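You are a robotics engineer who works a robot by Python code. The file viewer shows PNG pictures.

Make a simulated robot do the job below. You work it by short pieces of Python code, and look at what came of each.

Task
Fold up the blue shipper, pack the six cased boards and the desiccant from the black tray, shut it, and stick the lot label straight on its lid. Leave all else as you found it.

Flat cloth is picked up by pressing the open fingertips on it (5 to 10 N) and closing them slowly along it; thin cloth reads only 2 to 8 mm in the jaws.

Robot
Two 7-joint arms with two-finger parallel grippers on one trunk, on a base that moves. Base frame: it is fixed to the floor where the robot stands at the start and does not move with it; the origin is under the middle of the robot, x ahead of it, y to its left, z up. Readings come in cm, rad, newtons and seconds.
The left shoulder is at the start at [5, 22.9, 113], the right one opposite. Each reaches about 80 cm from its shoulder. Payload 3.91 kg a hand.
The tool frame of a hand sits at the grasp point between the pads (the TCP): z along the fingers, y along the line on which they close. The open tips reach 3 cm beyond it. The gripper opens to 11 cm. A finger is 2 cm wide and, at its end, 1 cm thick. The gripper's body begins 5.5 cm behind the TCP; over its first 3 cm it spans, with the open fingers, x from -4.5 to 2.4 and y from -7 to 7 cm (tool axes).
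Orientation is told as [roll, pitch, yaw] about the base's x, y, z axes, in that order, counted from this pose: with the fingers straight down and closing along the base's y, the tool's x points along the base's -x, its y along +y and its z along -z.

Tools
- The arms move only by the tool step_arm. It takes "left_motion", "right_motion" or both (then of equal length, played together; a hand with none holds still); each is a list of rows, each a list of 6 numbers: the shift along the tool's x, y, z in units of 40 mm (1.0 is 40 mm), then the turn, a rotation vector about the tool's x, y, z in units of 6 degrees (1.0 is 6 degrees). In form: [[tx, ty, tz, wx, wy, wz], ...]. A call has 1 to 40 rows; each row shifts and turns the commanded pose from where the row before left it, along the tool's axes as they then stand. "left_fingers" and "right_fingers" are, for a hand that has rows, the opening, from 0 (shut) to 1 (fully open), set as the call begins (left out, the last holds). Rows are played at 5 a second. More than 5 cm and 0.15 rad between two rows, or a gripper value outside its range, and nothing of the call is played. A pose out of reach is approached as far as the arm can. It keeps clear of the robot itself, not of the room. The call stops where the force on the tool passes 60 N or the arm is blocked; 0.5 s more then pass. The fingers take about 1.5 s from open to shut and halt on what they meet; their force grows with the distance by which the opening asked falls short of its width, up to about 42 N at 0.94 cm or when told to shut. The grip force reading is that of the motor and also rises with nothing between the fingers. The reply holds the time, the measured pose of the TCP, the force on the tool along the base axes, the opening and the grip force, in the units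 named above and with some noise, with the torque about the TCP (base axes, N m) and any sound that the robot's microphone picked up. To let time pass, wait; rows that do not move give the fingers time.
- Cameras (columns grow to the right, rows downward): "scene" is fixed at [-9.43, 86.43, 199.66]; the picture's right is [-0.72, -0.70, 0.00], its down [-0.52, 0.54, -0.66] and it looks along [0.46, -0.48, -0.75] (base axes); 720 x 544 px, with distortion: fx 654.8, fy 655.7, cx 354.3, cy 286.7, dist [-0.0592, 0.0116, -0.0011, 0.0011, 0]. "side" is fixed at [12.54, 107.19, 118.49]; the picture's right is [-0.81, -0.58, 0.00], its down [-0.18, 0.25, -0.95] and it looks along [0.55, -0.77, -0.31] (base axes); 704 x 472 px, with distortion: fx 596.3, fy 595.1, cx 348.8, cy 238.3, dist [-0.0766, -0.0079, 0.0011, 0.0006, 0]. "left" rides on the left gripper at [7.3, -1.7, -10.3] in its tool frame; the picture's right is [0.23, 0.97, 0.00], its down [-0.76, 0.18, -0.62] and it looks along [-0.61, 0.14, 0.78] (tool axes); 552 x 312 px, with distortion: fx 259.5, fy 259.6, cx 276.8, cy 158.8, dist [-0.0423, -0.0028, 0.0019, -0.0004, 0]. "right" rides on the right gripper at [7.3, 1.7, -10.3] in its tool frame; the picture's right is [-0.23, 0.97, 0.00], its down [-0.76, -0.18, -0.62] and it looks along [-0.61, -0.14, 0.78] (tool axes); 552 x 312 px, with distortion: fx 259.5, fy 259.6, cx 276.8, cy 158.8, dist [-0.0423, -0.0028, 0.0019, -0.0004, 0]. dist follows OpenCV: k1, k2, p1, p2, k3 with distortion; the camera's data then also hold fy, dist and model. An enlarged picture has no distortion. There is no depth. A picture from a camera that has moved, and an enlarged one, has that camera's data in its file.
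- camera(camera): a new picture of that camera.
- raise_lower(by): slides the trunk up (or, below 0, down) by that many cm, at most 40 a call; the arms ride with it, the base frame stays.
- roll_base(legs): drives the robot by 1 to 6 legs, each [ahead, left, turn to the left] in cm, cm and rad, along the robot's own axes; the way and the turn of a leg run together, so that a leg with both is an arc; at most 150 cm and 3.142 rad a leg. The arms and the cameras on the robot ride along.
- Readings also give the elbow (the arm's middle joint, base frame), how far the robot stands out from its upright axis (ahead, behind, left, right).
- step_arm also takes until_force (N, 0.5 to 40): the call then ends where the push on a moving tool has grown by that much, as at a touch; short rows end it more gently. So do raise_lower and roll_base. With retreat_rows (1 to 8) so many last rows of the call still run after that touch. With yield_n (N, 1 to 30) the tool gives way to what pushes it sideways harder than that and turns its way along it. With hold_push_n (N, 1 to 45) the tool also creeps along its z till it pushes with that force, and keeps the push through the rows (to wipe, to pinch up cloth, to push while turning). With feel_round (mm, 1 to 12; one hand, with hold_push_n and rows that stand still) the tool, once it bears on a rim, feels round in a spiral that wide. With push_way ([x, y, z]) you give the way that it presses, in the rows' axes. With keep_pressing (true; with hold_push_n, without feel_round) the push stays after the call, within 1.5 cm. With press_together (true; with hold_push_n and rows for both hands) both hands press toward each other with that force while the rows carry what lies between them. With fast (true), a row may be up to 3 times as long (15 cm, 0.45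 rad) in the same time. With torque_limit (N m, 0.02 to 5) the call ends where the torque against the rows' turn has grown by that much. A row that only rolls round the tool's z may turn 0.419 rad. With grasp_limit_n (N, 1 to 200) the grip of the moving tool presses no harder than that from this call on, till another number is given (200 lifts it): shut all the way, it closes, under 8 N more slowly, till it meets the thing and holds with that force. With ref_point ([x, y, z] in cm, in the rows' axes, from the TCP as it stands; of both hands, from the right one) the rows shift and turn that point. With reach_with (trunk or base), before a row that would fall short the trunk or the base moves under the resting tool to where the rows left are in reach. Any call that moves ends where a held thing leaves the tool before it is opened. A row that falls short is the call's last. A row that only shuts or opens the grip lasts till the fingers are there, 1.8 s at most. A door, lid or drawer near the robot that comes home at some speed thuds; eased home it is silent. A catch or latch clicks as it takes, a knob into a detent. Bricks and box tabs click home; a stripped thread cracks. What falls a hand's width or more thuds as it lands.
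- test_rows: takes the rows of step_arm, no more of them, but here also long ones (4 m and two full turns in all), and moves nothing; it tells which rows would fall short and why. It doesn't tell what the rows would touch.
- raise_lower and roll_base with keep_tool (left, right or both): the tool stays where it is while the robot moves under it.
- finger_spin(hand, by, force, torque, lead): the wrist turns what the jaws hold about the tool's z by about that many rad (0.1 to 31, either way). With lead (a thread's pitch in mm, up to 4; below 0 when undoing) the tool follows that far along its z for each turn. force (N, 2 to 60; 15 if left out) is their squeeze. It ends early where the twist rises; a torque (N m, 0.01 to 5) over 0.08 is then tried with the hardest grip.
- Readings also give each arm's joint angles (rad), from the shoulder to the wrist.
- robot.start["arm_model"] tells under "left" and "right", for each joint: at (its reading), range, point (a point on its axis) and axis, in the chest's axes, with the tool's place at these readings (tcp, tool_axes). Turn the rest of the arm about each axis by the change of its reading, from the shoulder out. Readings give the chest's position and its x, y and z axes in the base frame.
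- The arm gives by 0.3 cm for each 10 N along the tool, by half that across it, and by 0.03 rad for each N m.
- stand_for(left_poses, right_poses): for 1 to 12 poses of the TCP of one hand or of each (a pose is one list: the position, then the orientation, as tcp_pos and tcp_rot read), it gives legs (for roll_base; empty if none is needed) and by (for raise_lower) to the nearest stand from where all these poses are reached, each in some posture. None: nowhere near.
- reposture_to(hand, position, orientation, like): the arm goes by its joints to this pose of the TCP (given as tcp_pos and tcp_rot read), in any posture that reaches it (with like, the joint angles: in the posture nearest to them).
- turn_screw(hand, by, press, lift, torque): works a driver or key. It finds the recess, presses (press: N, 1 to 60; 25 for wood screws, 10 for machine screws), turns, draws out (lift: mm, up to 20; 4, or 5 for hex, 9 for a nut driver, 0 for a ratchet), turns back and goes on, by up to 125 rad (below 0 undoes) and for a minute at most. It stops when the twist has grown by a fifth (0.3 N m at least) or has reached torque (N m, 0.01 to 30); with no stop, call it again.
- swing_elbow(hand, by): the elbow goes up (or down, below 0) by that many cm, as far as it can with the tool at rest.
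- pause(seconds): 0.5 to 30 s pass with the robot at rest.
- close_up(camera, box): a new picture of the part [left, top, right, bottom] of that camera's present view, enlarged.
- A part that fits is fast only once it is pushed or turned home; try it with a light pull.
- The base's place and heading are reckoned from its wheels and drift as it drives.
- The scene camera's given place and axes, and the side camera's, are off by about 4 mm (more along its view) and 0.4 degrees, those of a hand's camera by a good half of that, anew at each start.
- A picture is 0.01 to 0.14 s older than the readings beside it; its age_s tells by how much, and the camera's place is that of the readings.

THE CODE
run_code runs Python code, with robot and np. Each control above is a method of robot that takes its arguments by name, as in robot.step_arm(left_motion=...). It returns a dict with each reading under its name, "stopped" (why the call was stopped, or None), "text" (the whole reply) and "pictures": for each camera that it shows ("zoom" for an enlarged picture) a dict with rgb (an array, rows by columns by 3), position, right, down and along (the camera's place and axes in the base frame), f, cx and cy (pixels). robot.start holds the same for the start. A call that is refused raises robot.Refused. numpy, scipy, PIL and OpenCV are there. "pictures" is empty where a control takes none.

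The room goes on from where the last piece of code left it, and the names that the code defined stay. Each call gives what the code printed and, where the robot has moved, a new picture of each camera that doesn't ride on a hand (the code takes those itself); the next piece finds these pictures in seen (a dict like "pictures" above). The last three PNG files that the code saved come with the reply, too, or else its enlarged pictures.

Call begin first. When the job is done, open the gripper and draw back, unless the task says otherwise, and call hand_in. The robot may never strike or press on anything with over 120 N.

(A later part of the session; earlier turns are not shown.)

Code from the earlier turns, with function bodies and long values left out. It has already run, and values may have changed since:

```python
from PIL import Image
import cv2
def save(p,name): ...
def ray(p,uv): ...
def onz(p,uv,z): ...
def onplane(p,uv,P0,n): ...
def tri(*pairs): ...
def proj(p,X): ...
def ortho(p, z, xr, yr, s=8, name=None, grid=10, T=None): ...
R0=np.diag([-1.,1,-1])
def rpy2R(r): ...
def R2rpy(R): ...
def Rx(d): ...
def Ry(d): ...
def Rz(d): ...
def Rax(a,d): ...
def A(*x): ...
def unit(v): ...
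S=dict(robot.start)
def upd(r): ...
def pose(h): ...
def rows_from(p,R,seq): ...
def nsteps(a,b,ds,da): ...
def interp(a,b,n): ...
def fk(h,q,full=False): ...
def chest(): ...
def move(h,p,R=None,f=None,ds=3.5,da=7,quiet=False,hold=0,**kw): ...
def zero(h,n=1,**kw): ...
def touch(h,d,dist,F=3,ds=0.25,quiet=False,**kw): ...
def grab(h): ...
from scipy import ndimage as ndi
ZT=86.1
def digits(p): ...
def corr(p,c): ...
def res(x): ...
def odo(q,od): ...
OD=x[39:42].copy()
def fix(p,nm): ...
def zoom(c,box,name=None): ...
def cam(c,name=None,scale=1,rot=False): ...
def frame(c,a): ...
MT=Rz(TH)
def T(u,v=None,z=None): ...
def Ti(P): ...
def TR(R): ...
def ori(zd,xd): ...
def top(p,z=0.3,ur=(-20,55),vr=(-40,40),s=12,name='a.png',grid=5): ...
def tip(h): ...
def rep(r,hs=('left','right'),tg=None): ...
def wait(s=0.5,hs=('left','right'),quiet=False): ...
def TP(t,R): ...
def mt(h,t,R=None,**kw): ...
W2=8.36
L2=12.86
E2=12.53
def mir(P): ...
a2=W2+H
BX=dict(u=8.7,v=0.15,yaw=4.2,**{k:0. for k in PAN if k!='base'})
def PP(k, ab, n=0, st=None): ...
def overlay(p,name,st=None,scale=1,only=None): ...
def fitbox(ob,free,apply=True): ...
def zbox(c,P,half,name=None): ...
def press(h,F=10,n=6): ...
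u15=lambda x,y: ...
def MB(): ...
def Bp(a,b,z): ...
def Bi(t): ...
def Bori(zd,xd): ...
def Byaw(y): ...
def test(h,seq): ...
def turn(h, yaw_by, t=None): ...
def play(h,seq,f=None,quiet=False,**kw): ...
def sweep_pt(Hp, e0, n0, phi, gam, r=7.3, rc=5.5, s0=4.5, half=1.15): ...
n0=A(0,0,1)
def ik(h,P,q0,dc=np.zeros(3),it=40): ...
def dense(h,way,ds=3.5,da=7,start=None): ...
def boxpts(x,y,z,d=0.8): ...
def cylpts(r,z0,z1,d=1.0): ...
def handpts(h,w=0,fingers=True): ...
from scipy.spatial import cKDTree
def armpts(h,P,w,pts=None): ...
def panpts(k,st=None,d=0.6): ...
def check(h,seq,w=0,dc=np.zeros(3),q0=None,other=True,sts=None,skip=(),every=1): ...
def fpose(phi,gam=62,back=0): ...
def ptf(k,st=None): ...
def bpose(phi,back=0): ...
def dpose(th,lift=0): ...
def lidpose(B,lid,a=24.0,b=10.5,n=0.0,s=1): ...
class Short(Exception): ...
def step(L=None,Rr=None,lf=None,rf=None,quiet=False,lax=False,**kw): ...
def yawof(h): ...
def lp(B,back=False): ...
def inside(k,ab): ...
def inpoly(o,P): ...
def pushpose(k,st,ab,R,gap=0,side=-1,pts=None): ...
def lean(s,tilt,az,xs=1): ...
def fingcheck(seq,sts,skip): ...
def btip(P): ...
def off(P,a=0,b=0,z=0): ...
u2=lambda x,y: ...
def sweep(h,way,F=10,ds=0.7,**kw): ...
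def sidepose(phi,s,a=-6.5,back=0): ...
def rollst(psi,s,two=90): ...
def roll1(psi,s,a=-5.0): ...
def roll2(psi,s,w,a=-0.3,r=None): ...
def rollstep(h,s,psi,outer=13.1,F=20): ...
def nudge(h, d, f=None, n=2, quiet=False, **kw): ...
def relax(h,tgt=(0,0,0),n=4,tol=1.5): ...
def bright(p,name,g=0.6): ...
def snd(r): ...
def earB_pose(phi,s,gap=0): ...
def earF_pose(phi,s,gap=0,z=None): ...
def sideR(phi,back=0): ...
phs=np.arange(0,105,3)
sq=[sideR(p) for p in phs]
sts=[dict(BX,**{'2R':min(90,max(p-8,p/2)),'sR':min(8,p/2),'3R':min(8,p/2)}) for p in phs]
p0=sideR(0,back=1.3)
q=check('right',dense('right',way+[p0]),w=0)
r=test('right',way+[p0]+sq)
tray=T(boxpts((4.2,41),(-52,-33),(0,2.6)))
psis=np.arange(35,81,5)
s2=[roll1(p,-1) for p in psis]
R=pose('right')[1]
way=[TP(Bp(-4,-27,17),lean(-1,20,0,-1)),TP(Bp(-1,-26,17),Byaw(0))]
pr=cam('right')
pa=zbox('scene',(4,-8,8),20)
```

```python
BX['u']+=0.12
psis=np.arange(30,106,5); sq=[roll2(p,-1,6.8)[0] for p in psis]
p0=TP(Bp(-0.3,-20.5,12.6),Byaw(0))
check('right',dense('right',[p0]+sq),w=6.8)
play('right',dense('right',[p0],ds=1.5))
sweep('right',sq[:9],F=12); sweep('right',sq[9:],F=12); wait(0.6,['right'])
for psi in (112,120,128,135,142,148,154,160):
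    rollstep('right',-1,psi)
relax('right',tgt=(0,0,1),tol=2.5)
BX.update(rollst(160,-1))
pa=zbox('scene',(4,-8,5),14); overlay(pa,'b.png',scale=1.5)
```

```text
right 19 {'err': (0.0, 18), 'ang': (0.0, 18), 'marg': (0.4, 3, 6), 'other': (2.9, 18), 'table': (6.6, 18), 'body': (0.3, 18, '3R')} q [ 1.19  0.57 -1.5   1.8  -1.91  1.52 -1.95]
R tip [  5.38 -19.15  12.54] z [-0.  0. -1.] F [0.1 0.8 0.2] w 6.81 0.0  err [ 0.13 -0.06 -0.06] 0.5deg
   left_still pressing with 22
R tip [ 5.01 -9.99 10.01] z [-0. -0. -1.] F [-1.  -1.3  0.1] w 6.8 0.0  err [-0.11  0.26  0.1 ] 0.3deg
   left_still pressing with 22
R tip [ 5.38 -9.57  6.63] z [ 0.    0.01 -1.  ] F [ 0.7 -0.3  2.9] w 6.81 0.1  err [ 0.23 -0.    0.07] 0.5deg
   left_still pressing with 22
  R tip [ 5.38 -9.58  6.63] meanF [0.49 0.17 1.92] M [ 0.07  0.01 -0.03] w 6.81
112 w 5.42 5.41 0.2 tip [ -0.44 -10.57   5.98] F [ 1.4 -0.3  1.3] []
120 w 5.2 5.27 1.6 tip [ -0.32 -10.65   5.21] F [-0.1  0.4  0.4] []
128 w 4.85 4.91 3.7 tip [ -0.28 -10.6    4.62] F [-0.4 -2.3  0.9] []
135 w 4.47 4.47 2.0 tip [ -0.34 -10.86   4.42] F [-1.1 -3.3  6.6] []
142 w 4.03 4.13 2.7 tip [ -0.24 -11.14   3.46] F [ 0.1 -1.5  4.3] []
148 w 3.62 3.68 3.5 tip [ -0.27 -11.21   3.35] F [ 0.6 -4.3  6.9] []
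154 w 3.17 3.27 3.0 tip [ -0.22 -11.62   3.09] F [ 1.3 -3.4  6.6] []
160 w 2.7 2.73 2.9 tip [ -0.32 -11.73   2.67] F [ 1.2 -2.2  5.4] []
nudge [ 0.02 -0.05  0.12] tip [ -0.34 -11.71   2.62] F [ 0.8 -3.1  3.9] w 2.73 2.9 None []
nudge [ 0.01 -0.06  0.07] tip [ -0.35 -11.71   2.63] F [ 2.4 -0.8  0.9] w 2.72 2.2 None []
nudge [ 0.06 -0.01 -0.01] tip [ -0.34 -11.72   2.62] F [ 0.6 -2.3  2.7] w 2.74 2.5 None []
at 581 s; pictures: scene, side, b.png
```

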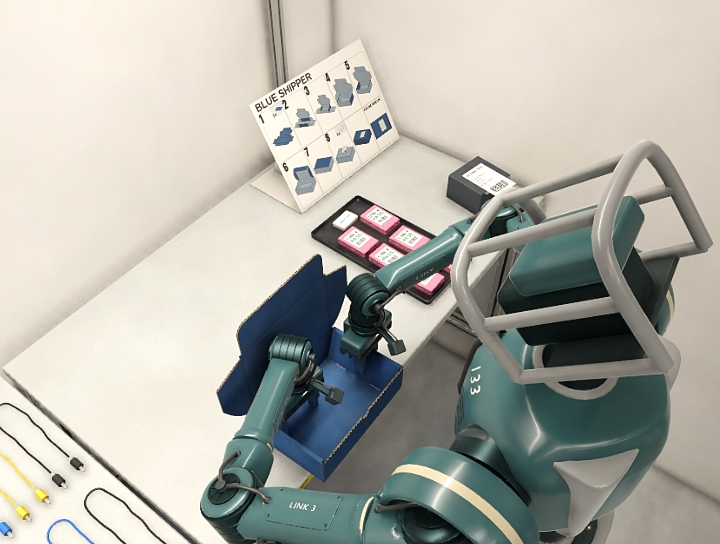

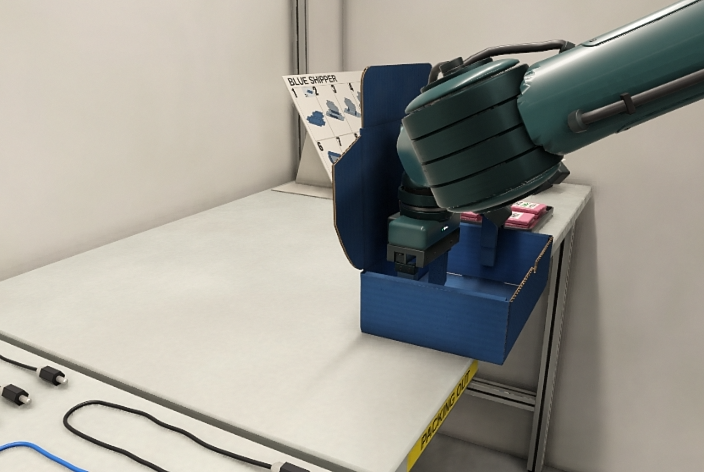

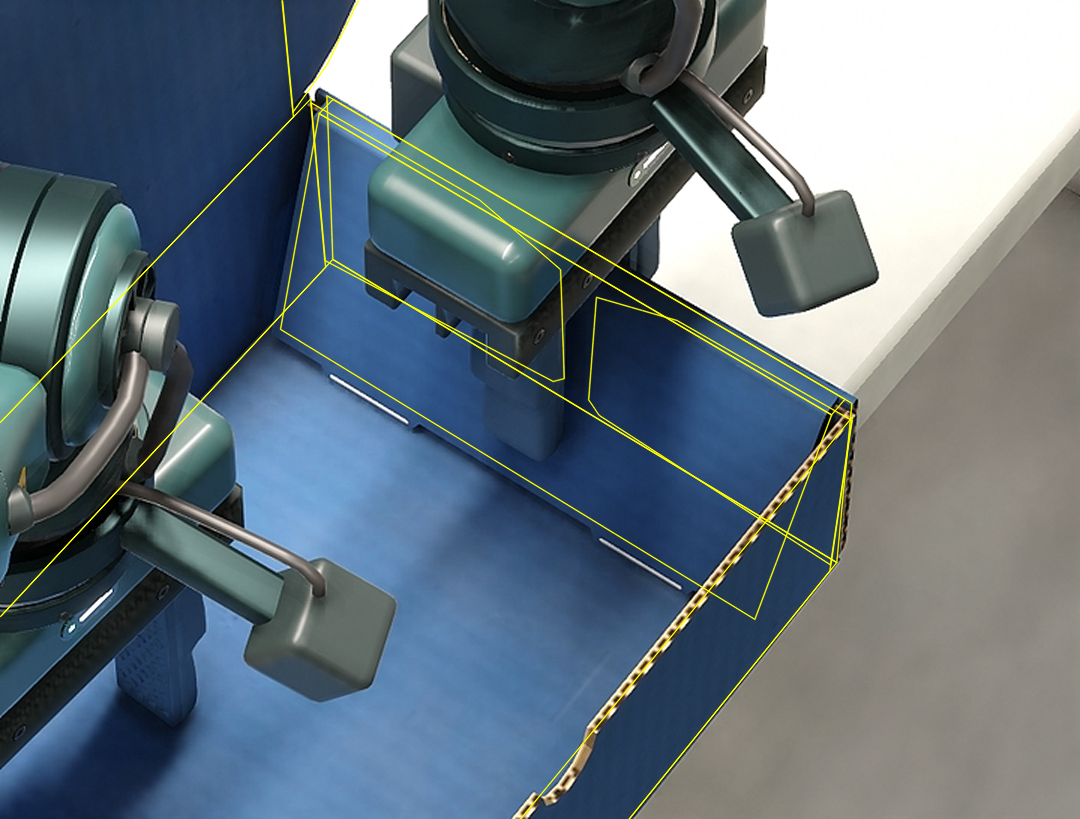

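```python
w0=S['right_grip_width']
for f in (2.25,1.8,1.35,0.95,0.6,0):
    nudge('right',(0,-0.12,0.02),f=f/11)
    F=(np.array(zero('right',2)['right_mean force'])@MT)@MB()
    if np.abs(F).max()>4: nudge('right',np.clip(F*[0.02,0.02,0.025],-0.3,0.3).round(2))
    if S['right_grip_width']<1.0: break
wait(0.6,['right'])
bright(zbox('scene',(4,-10,3),12),'a.png',0.8)
```

```text
nudge (0, -0.12, 0.02) tip [ -0.36 -11.85   2.54] F [ 1.2 -2.6  2.6] w 2.5 10.7 None []
nudge (0, -0.12, 0.02) tip [ -0.35 -11.97   2.67] F [ 1.  -3.   3.2] w 2.27 21.0 None []
nudge (0, -0.12, 0.02) tip [ -0.39 -12.16   2.67] F [ 2.6 -3.1  2.5] w 1.97 24.7 None []
nudge (0, -0.12, 0.02) tip [ -0.33 -12.16   2.73] F [ 0.2 -2.7  2.9] w 1.9 37.0 None []
nudge (0, -0.12, 0.02) tip [ -0.32 -12.17   2.73] F [ 0.5 -3.1  2.8] w 1.87 36.0 None []
nudge (0, -0.12, 0.02) tip [ -0.32 -12.19   2.73] F [ 1.2 -1.7  0.6] w 1.8 34.6 None []
  R tip [  5.12 -10.82   2.73] meanF [ 0.84 -0.23  0.02] M [ 0.65 -0.17  0.01] w 1.8
at 591 s; pictures: scene, side, a.png
```

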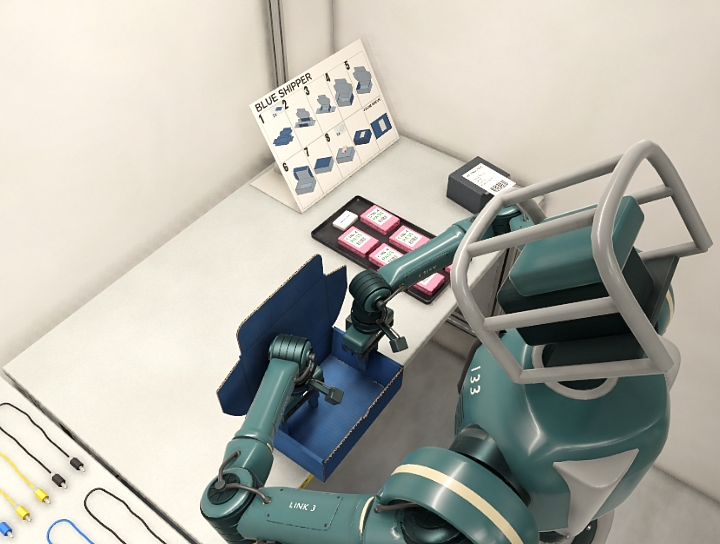

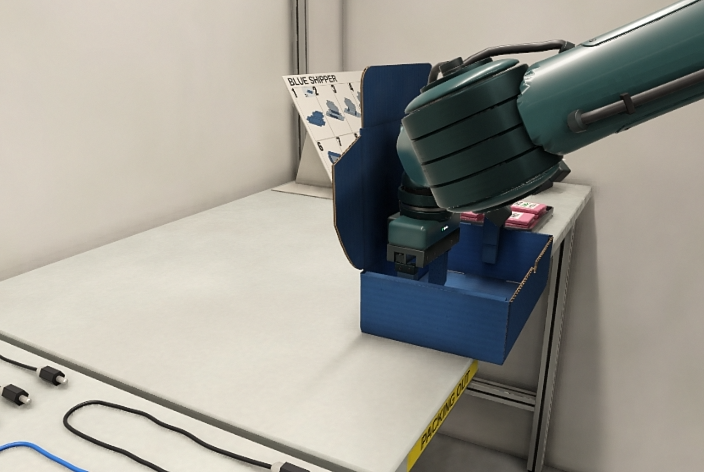

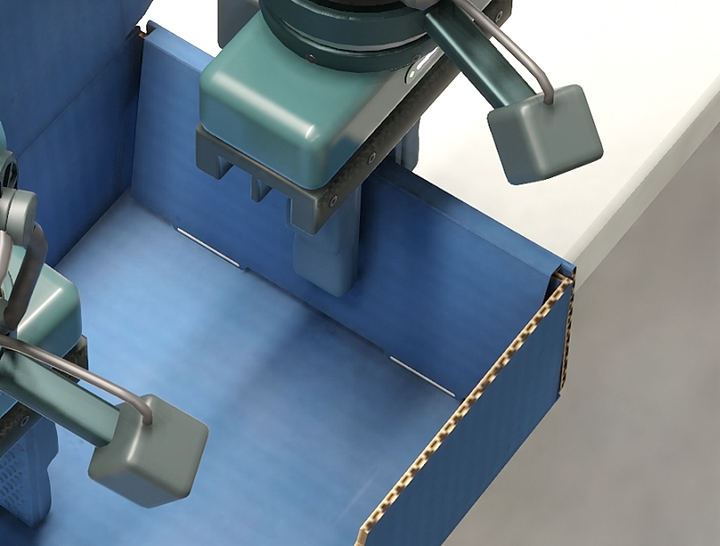

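```python
for i in range(3):
    w=S['right_grip_width']
    nudge('right',(0,0,0.0),f=(w-0.1)/11)
    nudge('right',(0,0,0.12))
    nudge('right',(0,-0.05,0),f=0); wait(0.5,quiet=True); print('  ->',S['right_grip_width'],S['right_grip_force'],S['right_moment'],tip('left'))
    if S['right_grip_width']<1.0: break
bright(zbox('scene',(4,-10,3),12),'a.png',0.8)
```

```text
nudge (0, 0, 0.0) tip [ -0.32 -12.24   2.76] F [1.6 1.3 2.1] w 1.85 7.7 None []
nudge (0, 0, 0.12) tip [ -0.38 -12.22   2.81] F [2.7 3.3 0. ] w 1.84 7.1 None []
nudge (0, -0.05, 0) tip [ -0.44 -12.55   2.85] F [ 3.  -2.4  0.8] w 0.9 42.1 None []
  -> 0.85 42.4 [-0.08, 0.13, -0.22] [ 9.02  6.59 -0.01]
at 595 s; pictures: scene, side, a.png
```

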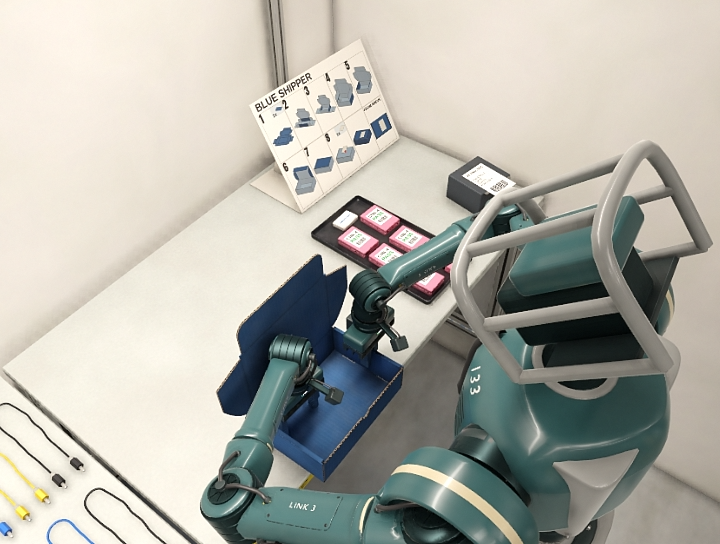

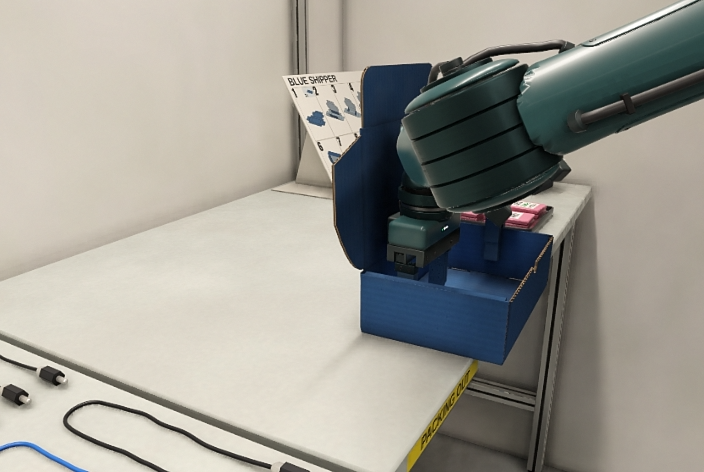

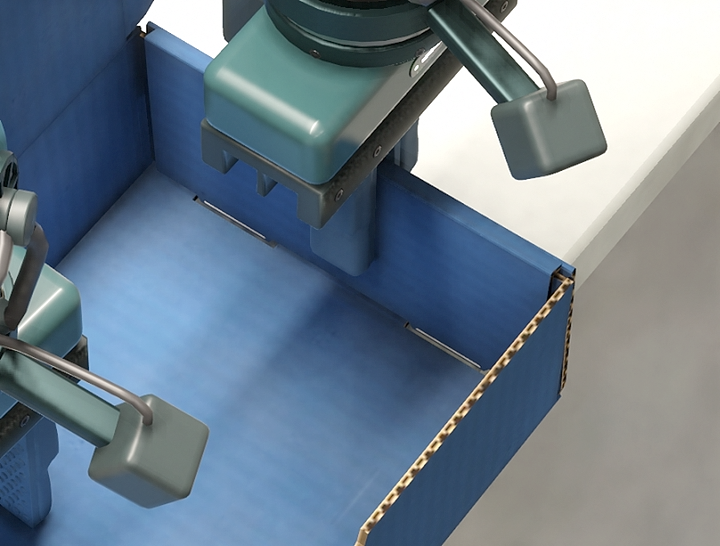

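```python
nudge('right',(0,0,-0.35))
nudge('right',(0,0,0),f=0.85/11)
nudge('right',(0,0,0.2))
nudge('right',(0,0,0),f=1.4/11)
nudge('right',(0,0.4,0),f=2.8/11)
wait(1,['right'])
bright(zbox('scene',(4,-10,3),12),'a.png',0.8)
```

```text
nudge (0, 0, -0.35) tip [ -0.44 -12.61   2.84] F [ 1.9 -3.6  8. ] w 0.85 41.9 None []
nudge (0, 0, 0) tip [ -0.44 -12.71   2.86] F [ 0.4 -0.3  0.2] w 0.92 23.5 None [('heard', 'click, click')]
nudge (0, 0, 0.2) tip [ -0.44 -12.68   2.85] F [-1.5 -4.7  5.2] w 0.92 23.3 None []
nudge (0, 0, 0) tip [ -0.34 -12.6    2.74] F [-0.1 -0.1  0.2] w 1.4 0.1 None []
nudge (0, 0.4, 0) tip [ -0.33 -12.13   2.58] F [-0.1  0.2  0.3] w 2.79 0.0 None []
  R tip [  5.13 -10.75   2.6 ] meanF [0.05 0.02 0.17] M [0.   0.   0.02] w 2.79
at 602 s; pictures: scene, side, a.png
```

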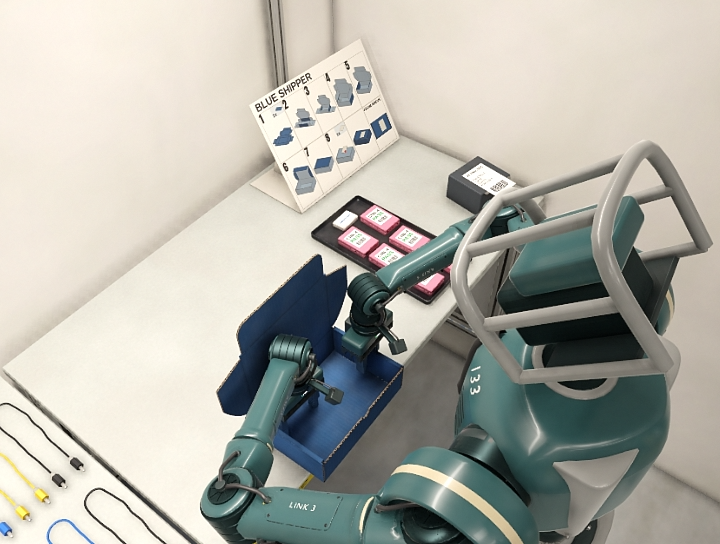

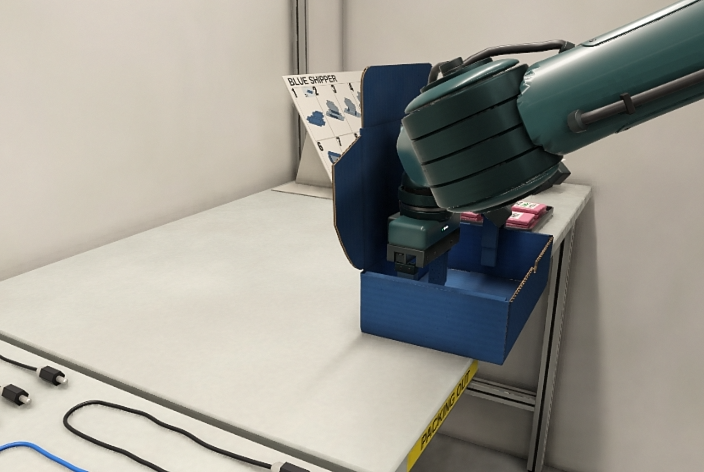

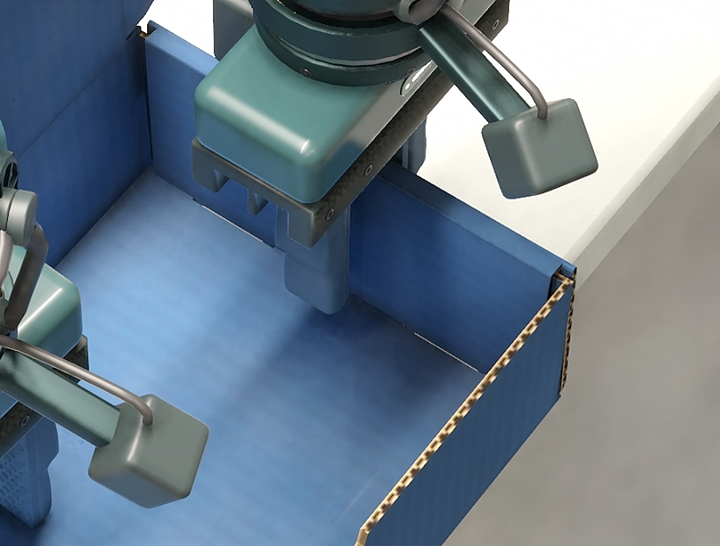

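```python
BX.update({'2R':90,'sR':90,'3R':90,'eFR':90,'eBR':90})
nudge('right',(0,-0.3,8),n=5)
mt('right',Bp(-2,-36,18),Byaw(0),f=1)
zero('left',8,hold_push_n=14)
a=pose('left'); b=(a[0]+A(7.0,-9,0)@MT.T,a[1])
step(L=interp(a,b,24),hold_push_n=14)
mt('left',tip('left')+A(0,0,2),quiet=True); mt('left',tip('left')+A(-3,0,3),quiet=True); mt('left',tip('left')+A(0,0,8),quiet=True)
mt('left',A(-2,22,16),TR(R0))
BX.update(u=12.2,v=-7.6,B=89,lid=1)
r=upd(robot.roll_base(legs=[[11,-10,0.018]])); print(S['robot x, y, heading'],Ti(S['chest position']),r.get('stopped'),S['stands out'])
pa=zbox('scene',(16,-16,6),34); overlay(pa,'a.png',scale=1.5)
pb=zbox('side',(14,-10,10),26); overlay(pb,'b.png',scale=1.5)
```

```text
nudge (0, -0.3, 8) tip [ -0.26 -12.24  10.61] F [ 0.1 -0.1 -0.1] w 2.79 0.0 None []
R tip [  3.66 -34.63  17.96] z [ 0.  0. -1.] F [-0.8 -0.  -0.2] w 10.99 0.0  err [-0.11 -0.01 -0.04] 0.3deg
   left_still pressing with 22
L tip [15.82 -2.3   0.18] z [ 0. -0. -1.] F [-1.8  2.8 11.8] w 7.49 0.0  err [-0.19  0.12  0.18] 0.4deg
L tip [-2.01 21.96 16.1 ] z [ 0.  0. -1.] F [-0.4  0.   0.4] w 7.51 0.0  err [-0.01 -0.05  0.1 ] 0.2deg
[12.08, 27.43, 0.115] [-25.72  -8.3   39.88] None [45.8, 29.5, 54.4, 58.5]
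at 619 s; pictures: scene, side, a.png, b.png
```

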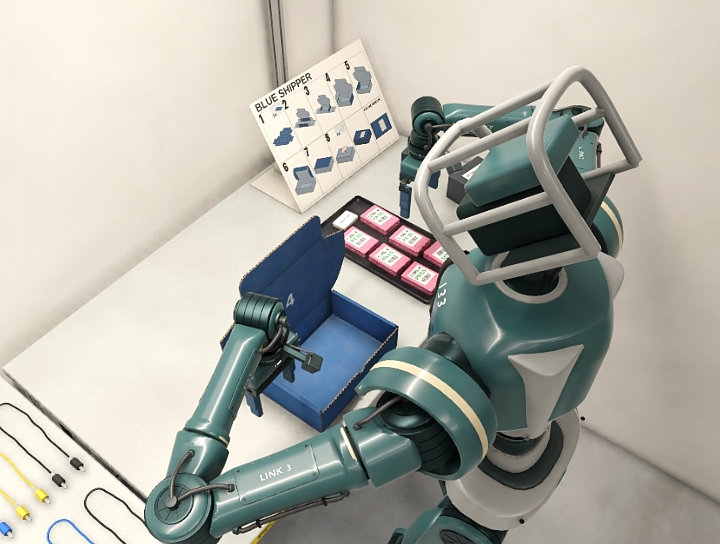

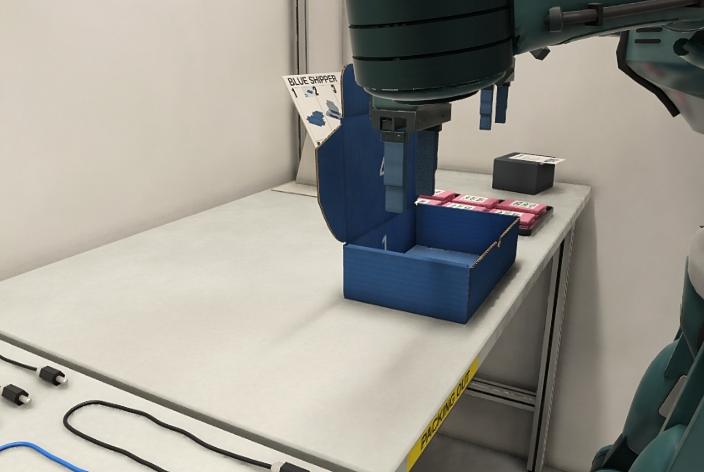

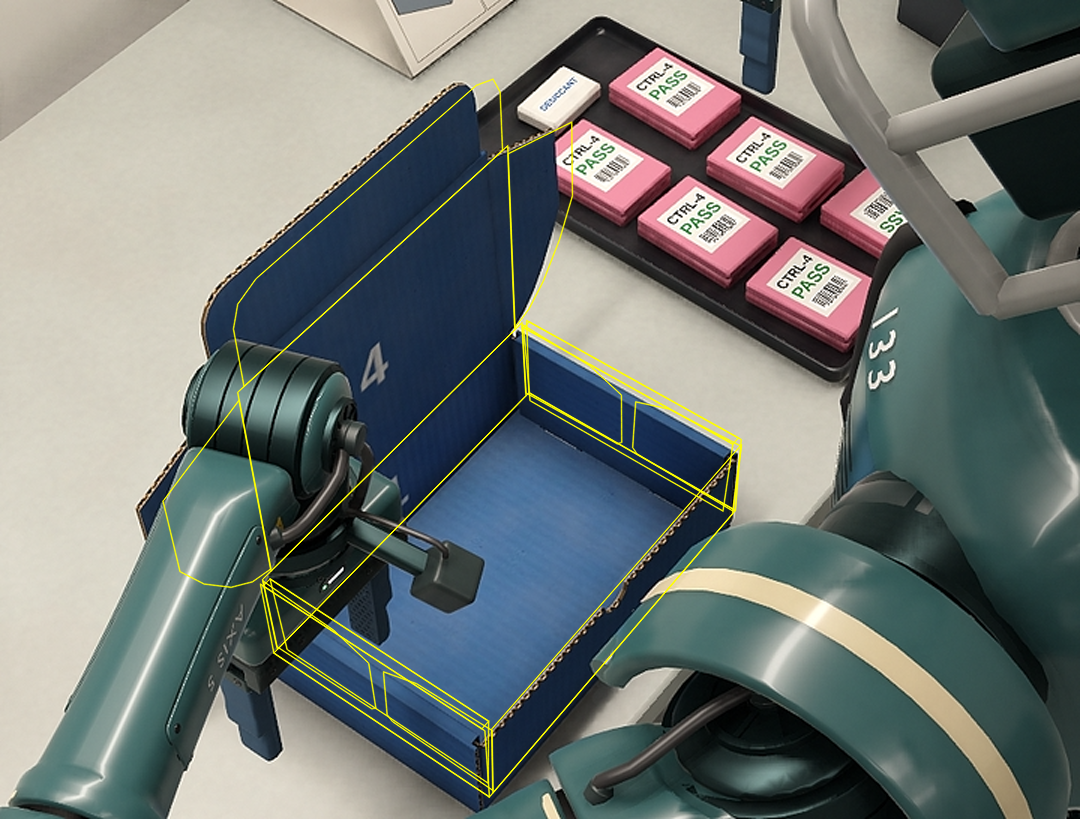

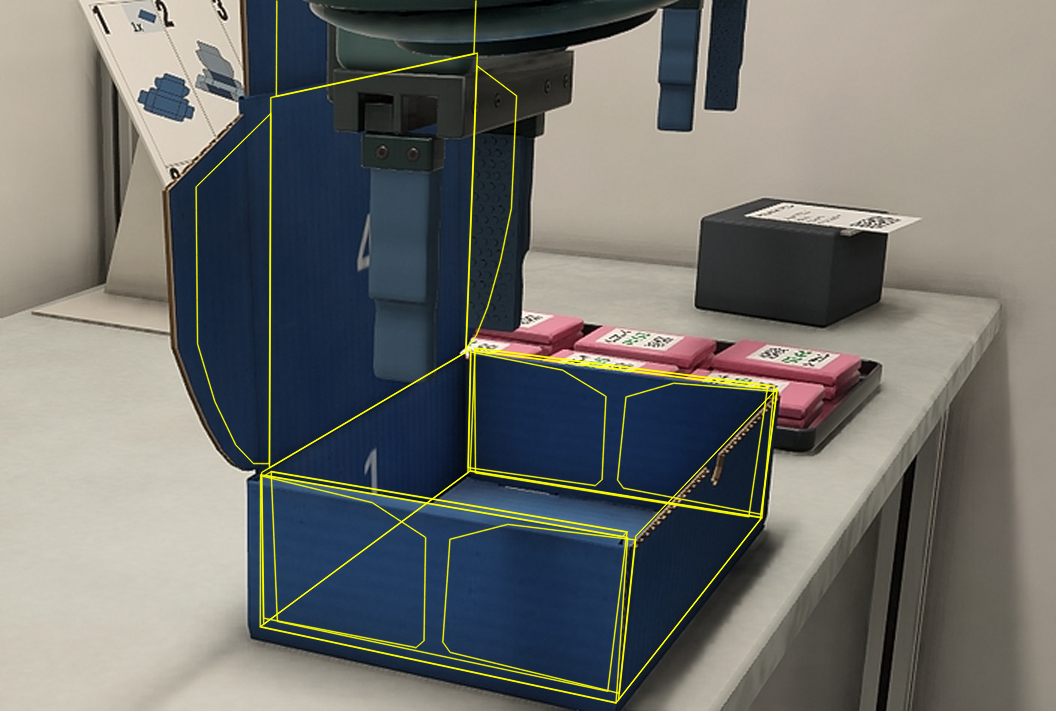

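```python
mt('left',A(0,26,16),TR(R0))
upd(robot.raise_lower(by=-5))
tv=[]
for t in ((7,-42,10),(17,-42,10),(27,-42,10)):
    mt('right',A(*t),TR(Ry(8)@R0),quiet=True); wait(0.6,quiet=True); tv.append(cam('right'))
mt('right',A(5,-58,20),TR(R0))
pt=zbox('scene',(22,-42,2),24)
ims=[top(p,2.6,(0,44),(-56,-28),20,None,2) for p in [pt]+tv]
Image.fromarray(np.concatenate(ims[:2],1)).save('a.png'); Image.fromarray(np.concatenate(ims[2:],1)).save('b.png')
pd=zbox('side',(22,-42,2),20,'c.png')
```

```text
L tip [-0.19 25.79 16.06] z [-0. -0. -1.] F [ 0.6  0.3 -0.3] w 7.51 0.2  err [-0.19 -0.21  0.06] 0.2deg
R tip [  4.77 -57.71  19.95] z [ 0.  0. -1.] F [ 0.1 -0.8 -0.7] w 10.99 0.1  err [-0.23  0.29 -0.05] 0.1deg
at 629 s; pictures: scene, side, a.png, b.png, c.png
```

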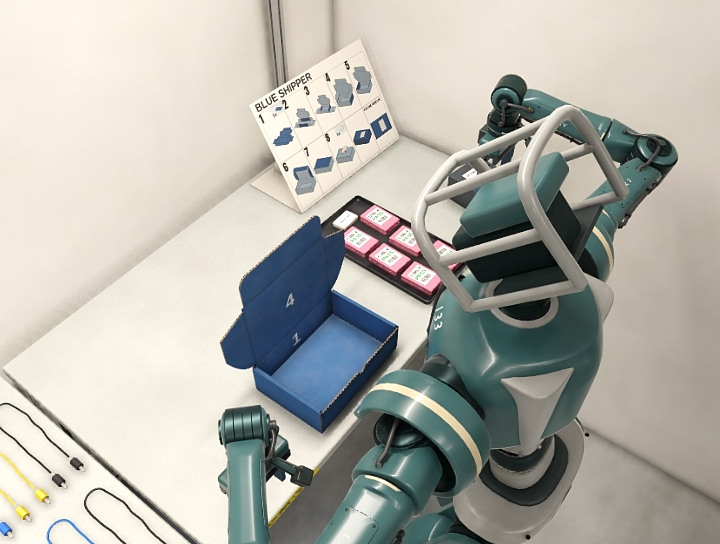

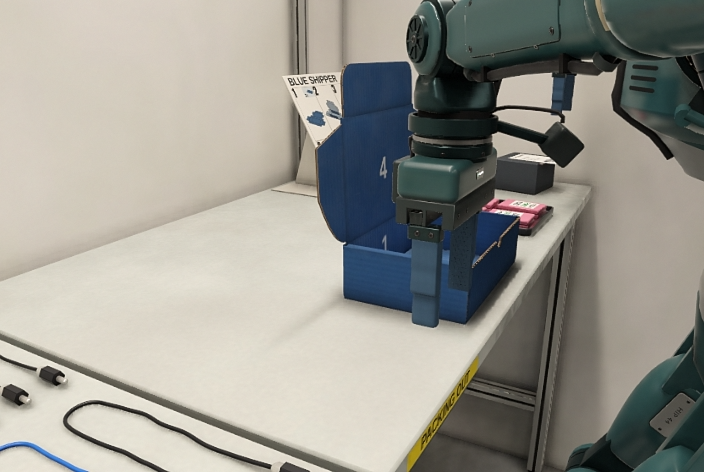

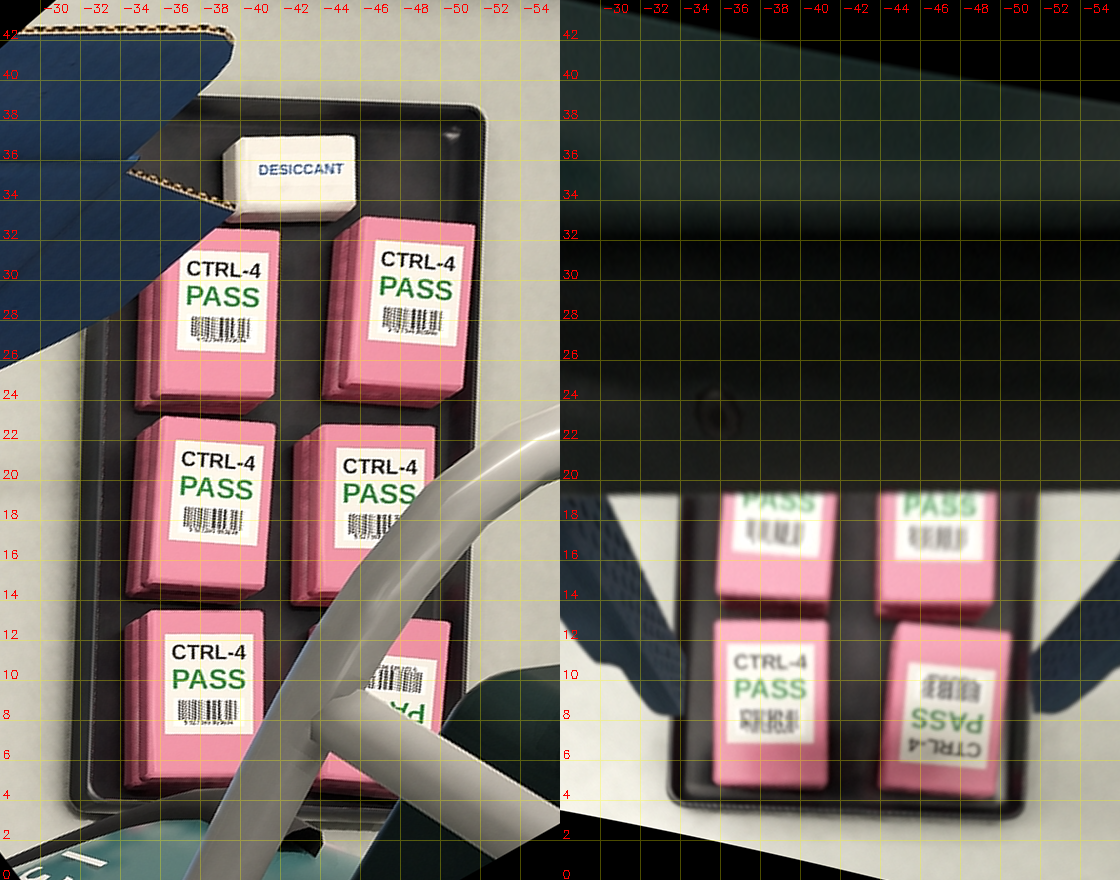

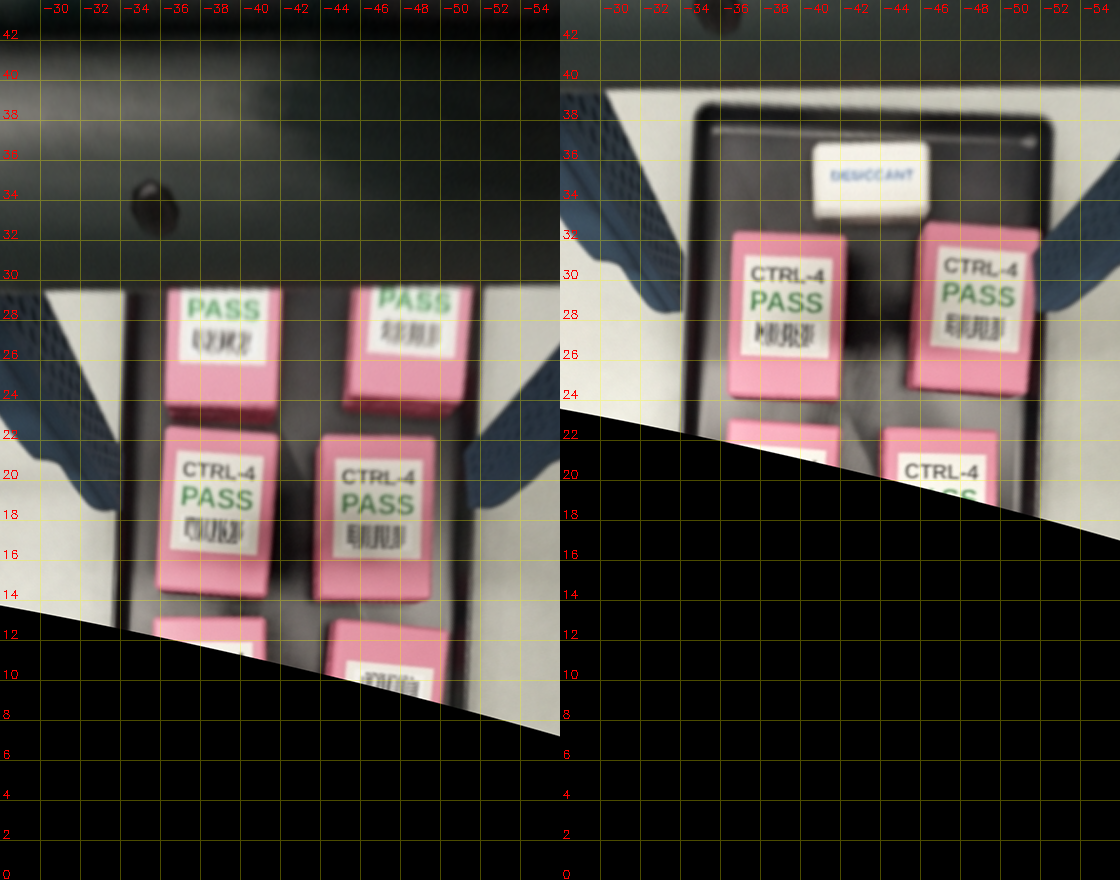

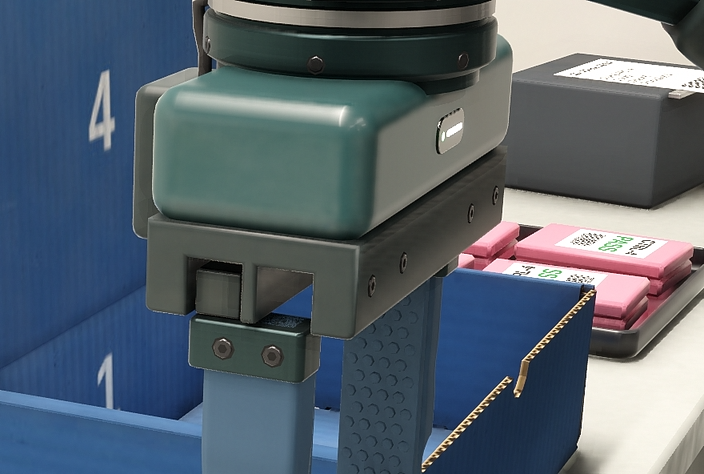

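```python
mt('left',A(-2,34,30),TR(R0))
pt=zbox('scene',(20,-42,2),20); pd=zbox('side',(10,-42,2),12)
def up15(p,name): Image.fromarray(cv2.resize(np.asarray(p['rgb']).astype(np.uint8),None,fx=1.5,fy=1.5,interpolation=cv2.INTER_CUBIC)).save(name)
up15(pt,'a.png'); up15(pd,'b.png')
BX.update(u=12.3,v=-6.8,lid=-2)
pb=zbox('side',(14,-7,12),24); overlay(pb,'c.png',scale=1.5)
```

```text
L tip [-2.22 33.64 29.92] z [-0. -0. -1.] F [ 0.4 -0.2  0.2] w 7.51 0.0  err [-0.22 -0.36 -0.08] 0.1deg
at 631 s; pictures: scene, side, a.png, b.png, c.png
```

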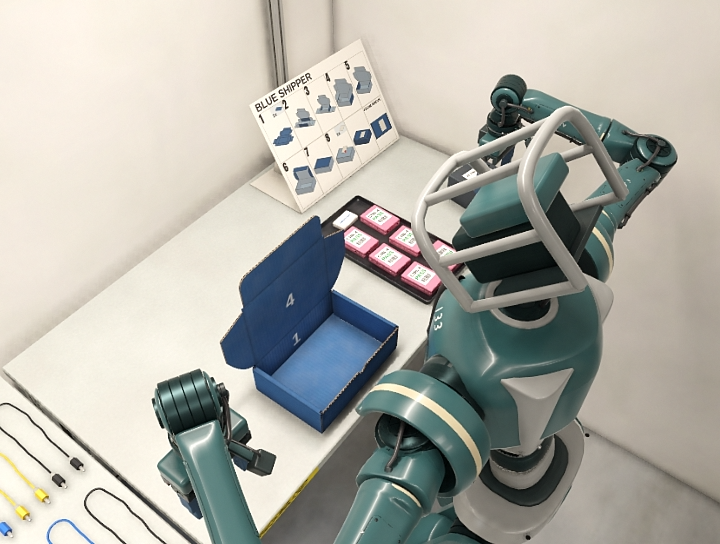

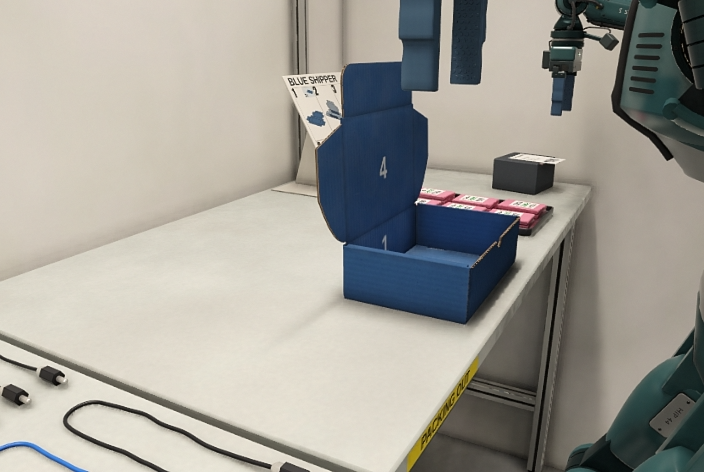

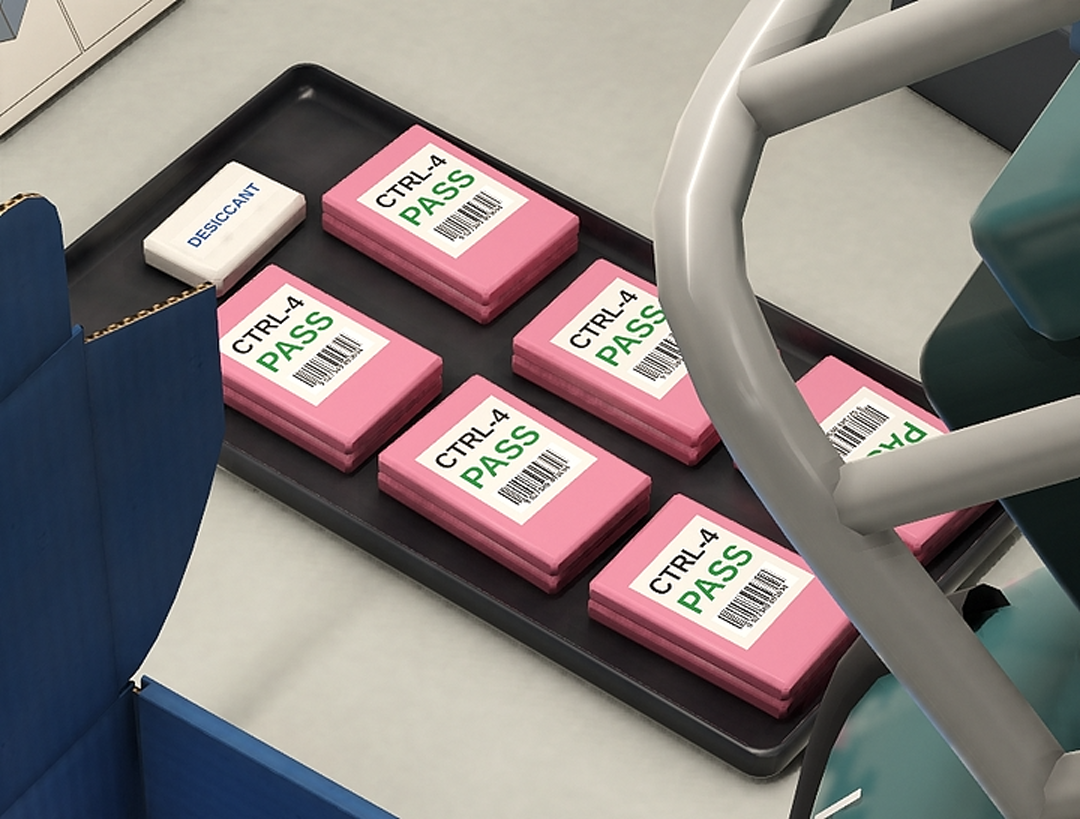

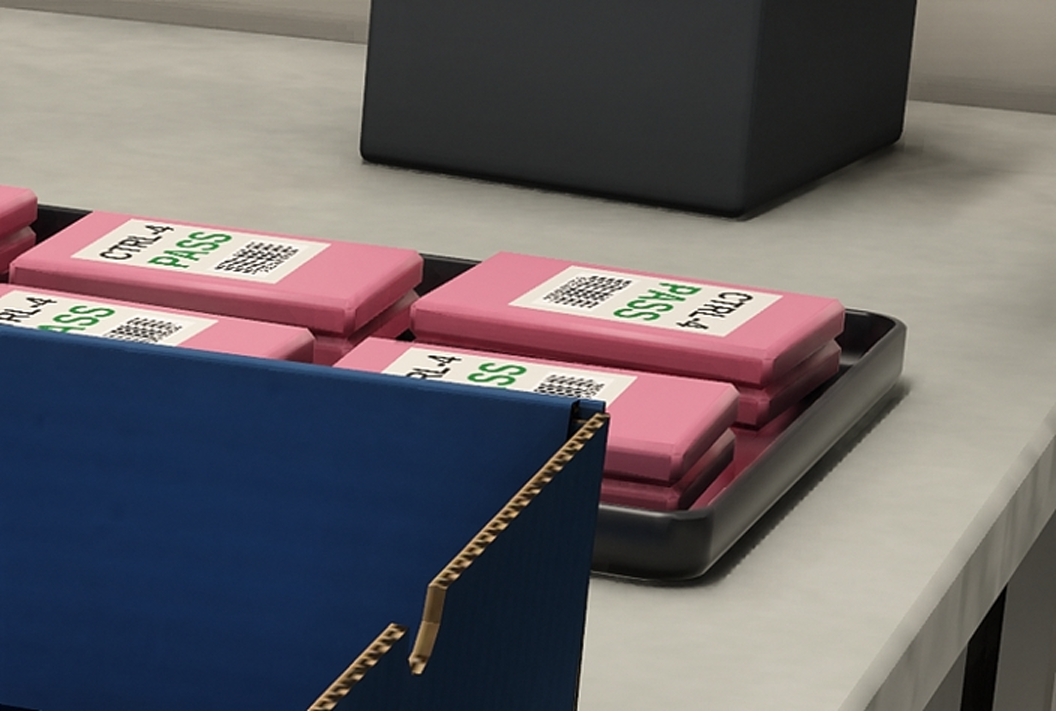

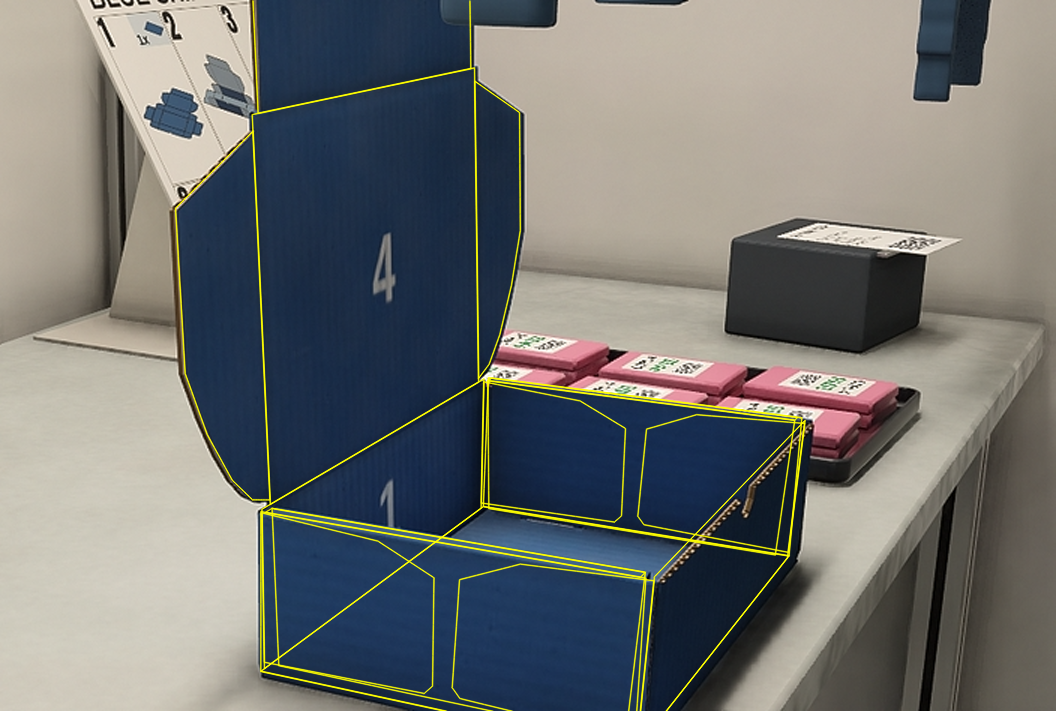

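```python
for a_,b_ in [((600,273),(133,220)),((545,328),(72,258)),((632,399),(277,282)),((663,509),(402,348))]:
    pass
for a_,b_ in [((612,275),(133,219)),((545,328),(71,258)),((636,401),(276,282)),((695,505),(415,343)),((816,576),(634,376))]:
    X,e=tri((pt,u15(*a_)),(pd,u15(*b_))); print(Ti(X),e)
X=onz(pt,u15(558,560),ZT+2.6); print('side height',Ti(onplane(pt,u15(557,594),X,MT@A(1,0,0))))
def cases(p,z,ur=(0,44),vr=(-56,-28),s=20):
    im=top(p,z,ur,vr,s,None,0).astype(float); r,g,b=im[...,0],im[...,1],im[...,2]
    white=(g>0.85*r)&(b>0.75*r)&(g>130); white=ndi.binary_fill_holes(ndi.binary_closing(white,iterations=2))
    lab,n=ndi.label(ndi.binary_opening(white,iterations=3)); out=[]
    for i in range(1,n+1):
        m=lab==i; a=m.sum()/s/s
        if 17<a<27:
            (cx,cy),(w,h),an=cv2.minAreaRect(np.argwhere(m)[:,::-1].astype(np.float32))
            an=(an+45)%90-45
            out.append((round(ur[1]-cy/s,2),round(vr[1]-cx/s,2),round(-an,1),round(min(w,h)/s,2),round(max(w,h)/s,2)))
    return out
for z in (2.4,2.7):
    print(z,'scene',cases(pt,z))
    for p in tv: print('  hand',cases(p,z))
```

```text
[ 21.73 -49.43   2.32] [0.16, 0.16]
[ 22.11 -45.66   2.16] [0.24, 0.24]
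[ 16.79 -44.01   2.67] [0.39, 0.39]
[ 12.54 -41.18   2.34] [0.17, 0.17]
[  7.44 -40.95   2.24] [0.04, 0.04]
side height [ 15.   -35.88   0.73]
2.4 scene [(35.4, -42.8, 1.1, 3.89, 6.25), (29.48, -48.95, -4.4, 4.41, 5.0), (29.06, -39.28, -2.0, 4.42, 5.0), (19.48, -38.96, -4.1, 4.41, 5.0), (19.19, -47.16, -0.9, 4.46, 5.0), (9.9, -38.57, -0.0, 4.35, 5.0)]
  hand [(15.65, -53.84, -2.4, 3.96, 7.95), (9.45, -38.5, -0.0, 4.4, 5.0), (8.31, -47.41, -5.5, 4.37, 4.94)]
  hand [(26.22, -54.01, -2.1, 3.64, 7.37), (18.95, -38.79, -4.3, 4.34, 4.94), (18.65, -46.94, -1.3, 4.32, 4.91)]
  hand [(35.2, -43.55, -0.0, 3.8, 5.9), (29.13, -48.99, -4.9, 4.37, 4.97), (28.74, -39.3, -2.4, 4.36, 4.98)]
2.7 scene [(35.23, -42.53, 2.1, 3.87, 6.26), (29.29, -48.67, -4.3, 4.4, 4.98), (28.88, -39.03, -2.0, 4.4, 4.99), (19.32, -38.7, -4.0, 4.4, 4.99), (19.03, -46.88, -0.9, 4.42, 4.99), (9.77, -38.33, -0.0, 4.35, 4.95)]
  hand [(15.42, -53.76, -2.4, 4.12, 7.91), (9.35, -38.5, -0.0, 4.3, 4.9), (8.21, -47.31, -5.5, 4.31, 4.86)]
  hand [(26.05, -53.92, -1.9, 3.81, 7.22), (18.85, -38.82, -4.1, 4.29, 4.88), (18.55, -46.85, -1.0, 4.26, 4.85)]
  hand [(35.0, -43.51, 0.8, 3.76, 5.82), (29.01, -48.86, -4.8, 4.29, 4.91), (28.65, -39.31, -2.4, 4.31, 4.92)]
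at 631 s; pictures: none, as the robot has not moved
```

```python
OD[:2]+=(MT@A(-0.42,0.07,0))[:2]
pt=zbox('scene',(20,-42,2),20); pd=zbox('side',(10,-42,2),12); pb=zbox('side',(14,-7,12),24); pa=zbox('scene',(14,-7,8),22)
print(Ti(tri((pt,u15(775,752)),(pd,u15(697,513)))[0]))
def brt(im,g=0.55): return (255*(im/255.)**g).astype(np.uint8)
ims=[brt(top(p,1.7,ur,(-56,-30),30,None,1)) for p,ur in zip(tv,[(1,15),(12,26),(24,40)])]
Image.fromarray(np.concatenate(ims[::-1],0)).save('a.png')
fitbox([(pb,'wL',(29.2,18.1),u15(174,209)),(pb,'wR',(29.2,-18.1),u15(523,112)),(pb,'F',(-a2,E2),u15(660,580)),(pb,'F',(-a2,-E2),u15(810,427)),(pb,'B',(a2,E2),u15(262,510))],['u','v','yaw','lid'],apply=False)
BX.update(u=11.75,v=-6.7)
overlay(pa,'b.png',scale=1.5); overlay(pb,'c.png',scale=1.5)
```

```text
[  4.35 -33.58   1.54]
{'u': 12.0, 'v': -6.58, 'yaw': 0.58, 'lid': -2.53} res [ 0.01  0.07 -0.01  0.17 -0.13  0.02  0.02 -0.17  0.11  0.1 ]
at 631 s; pictures: a.png, b.png, c.png
```

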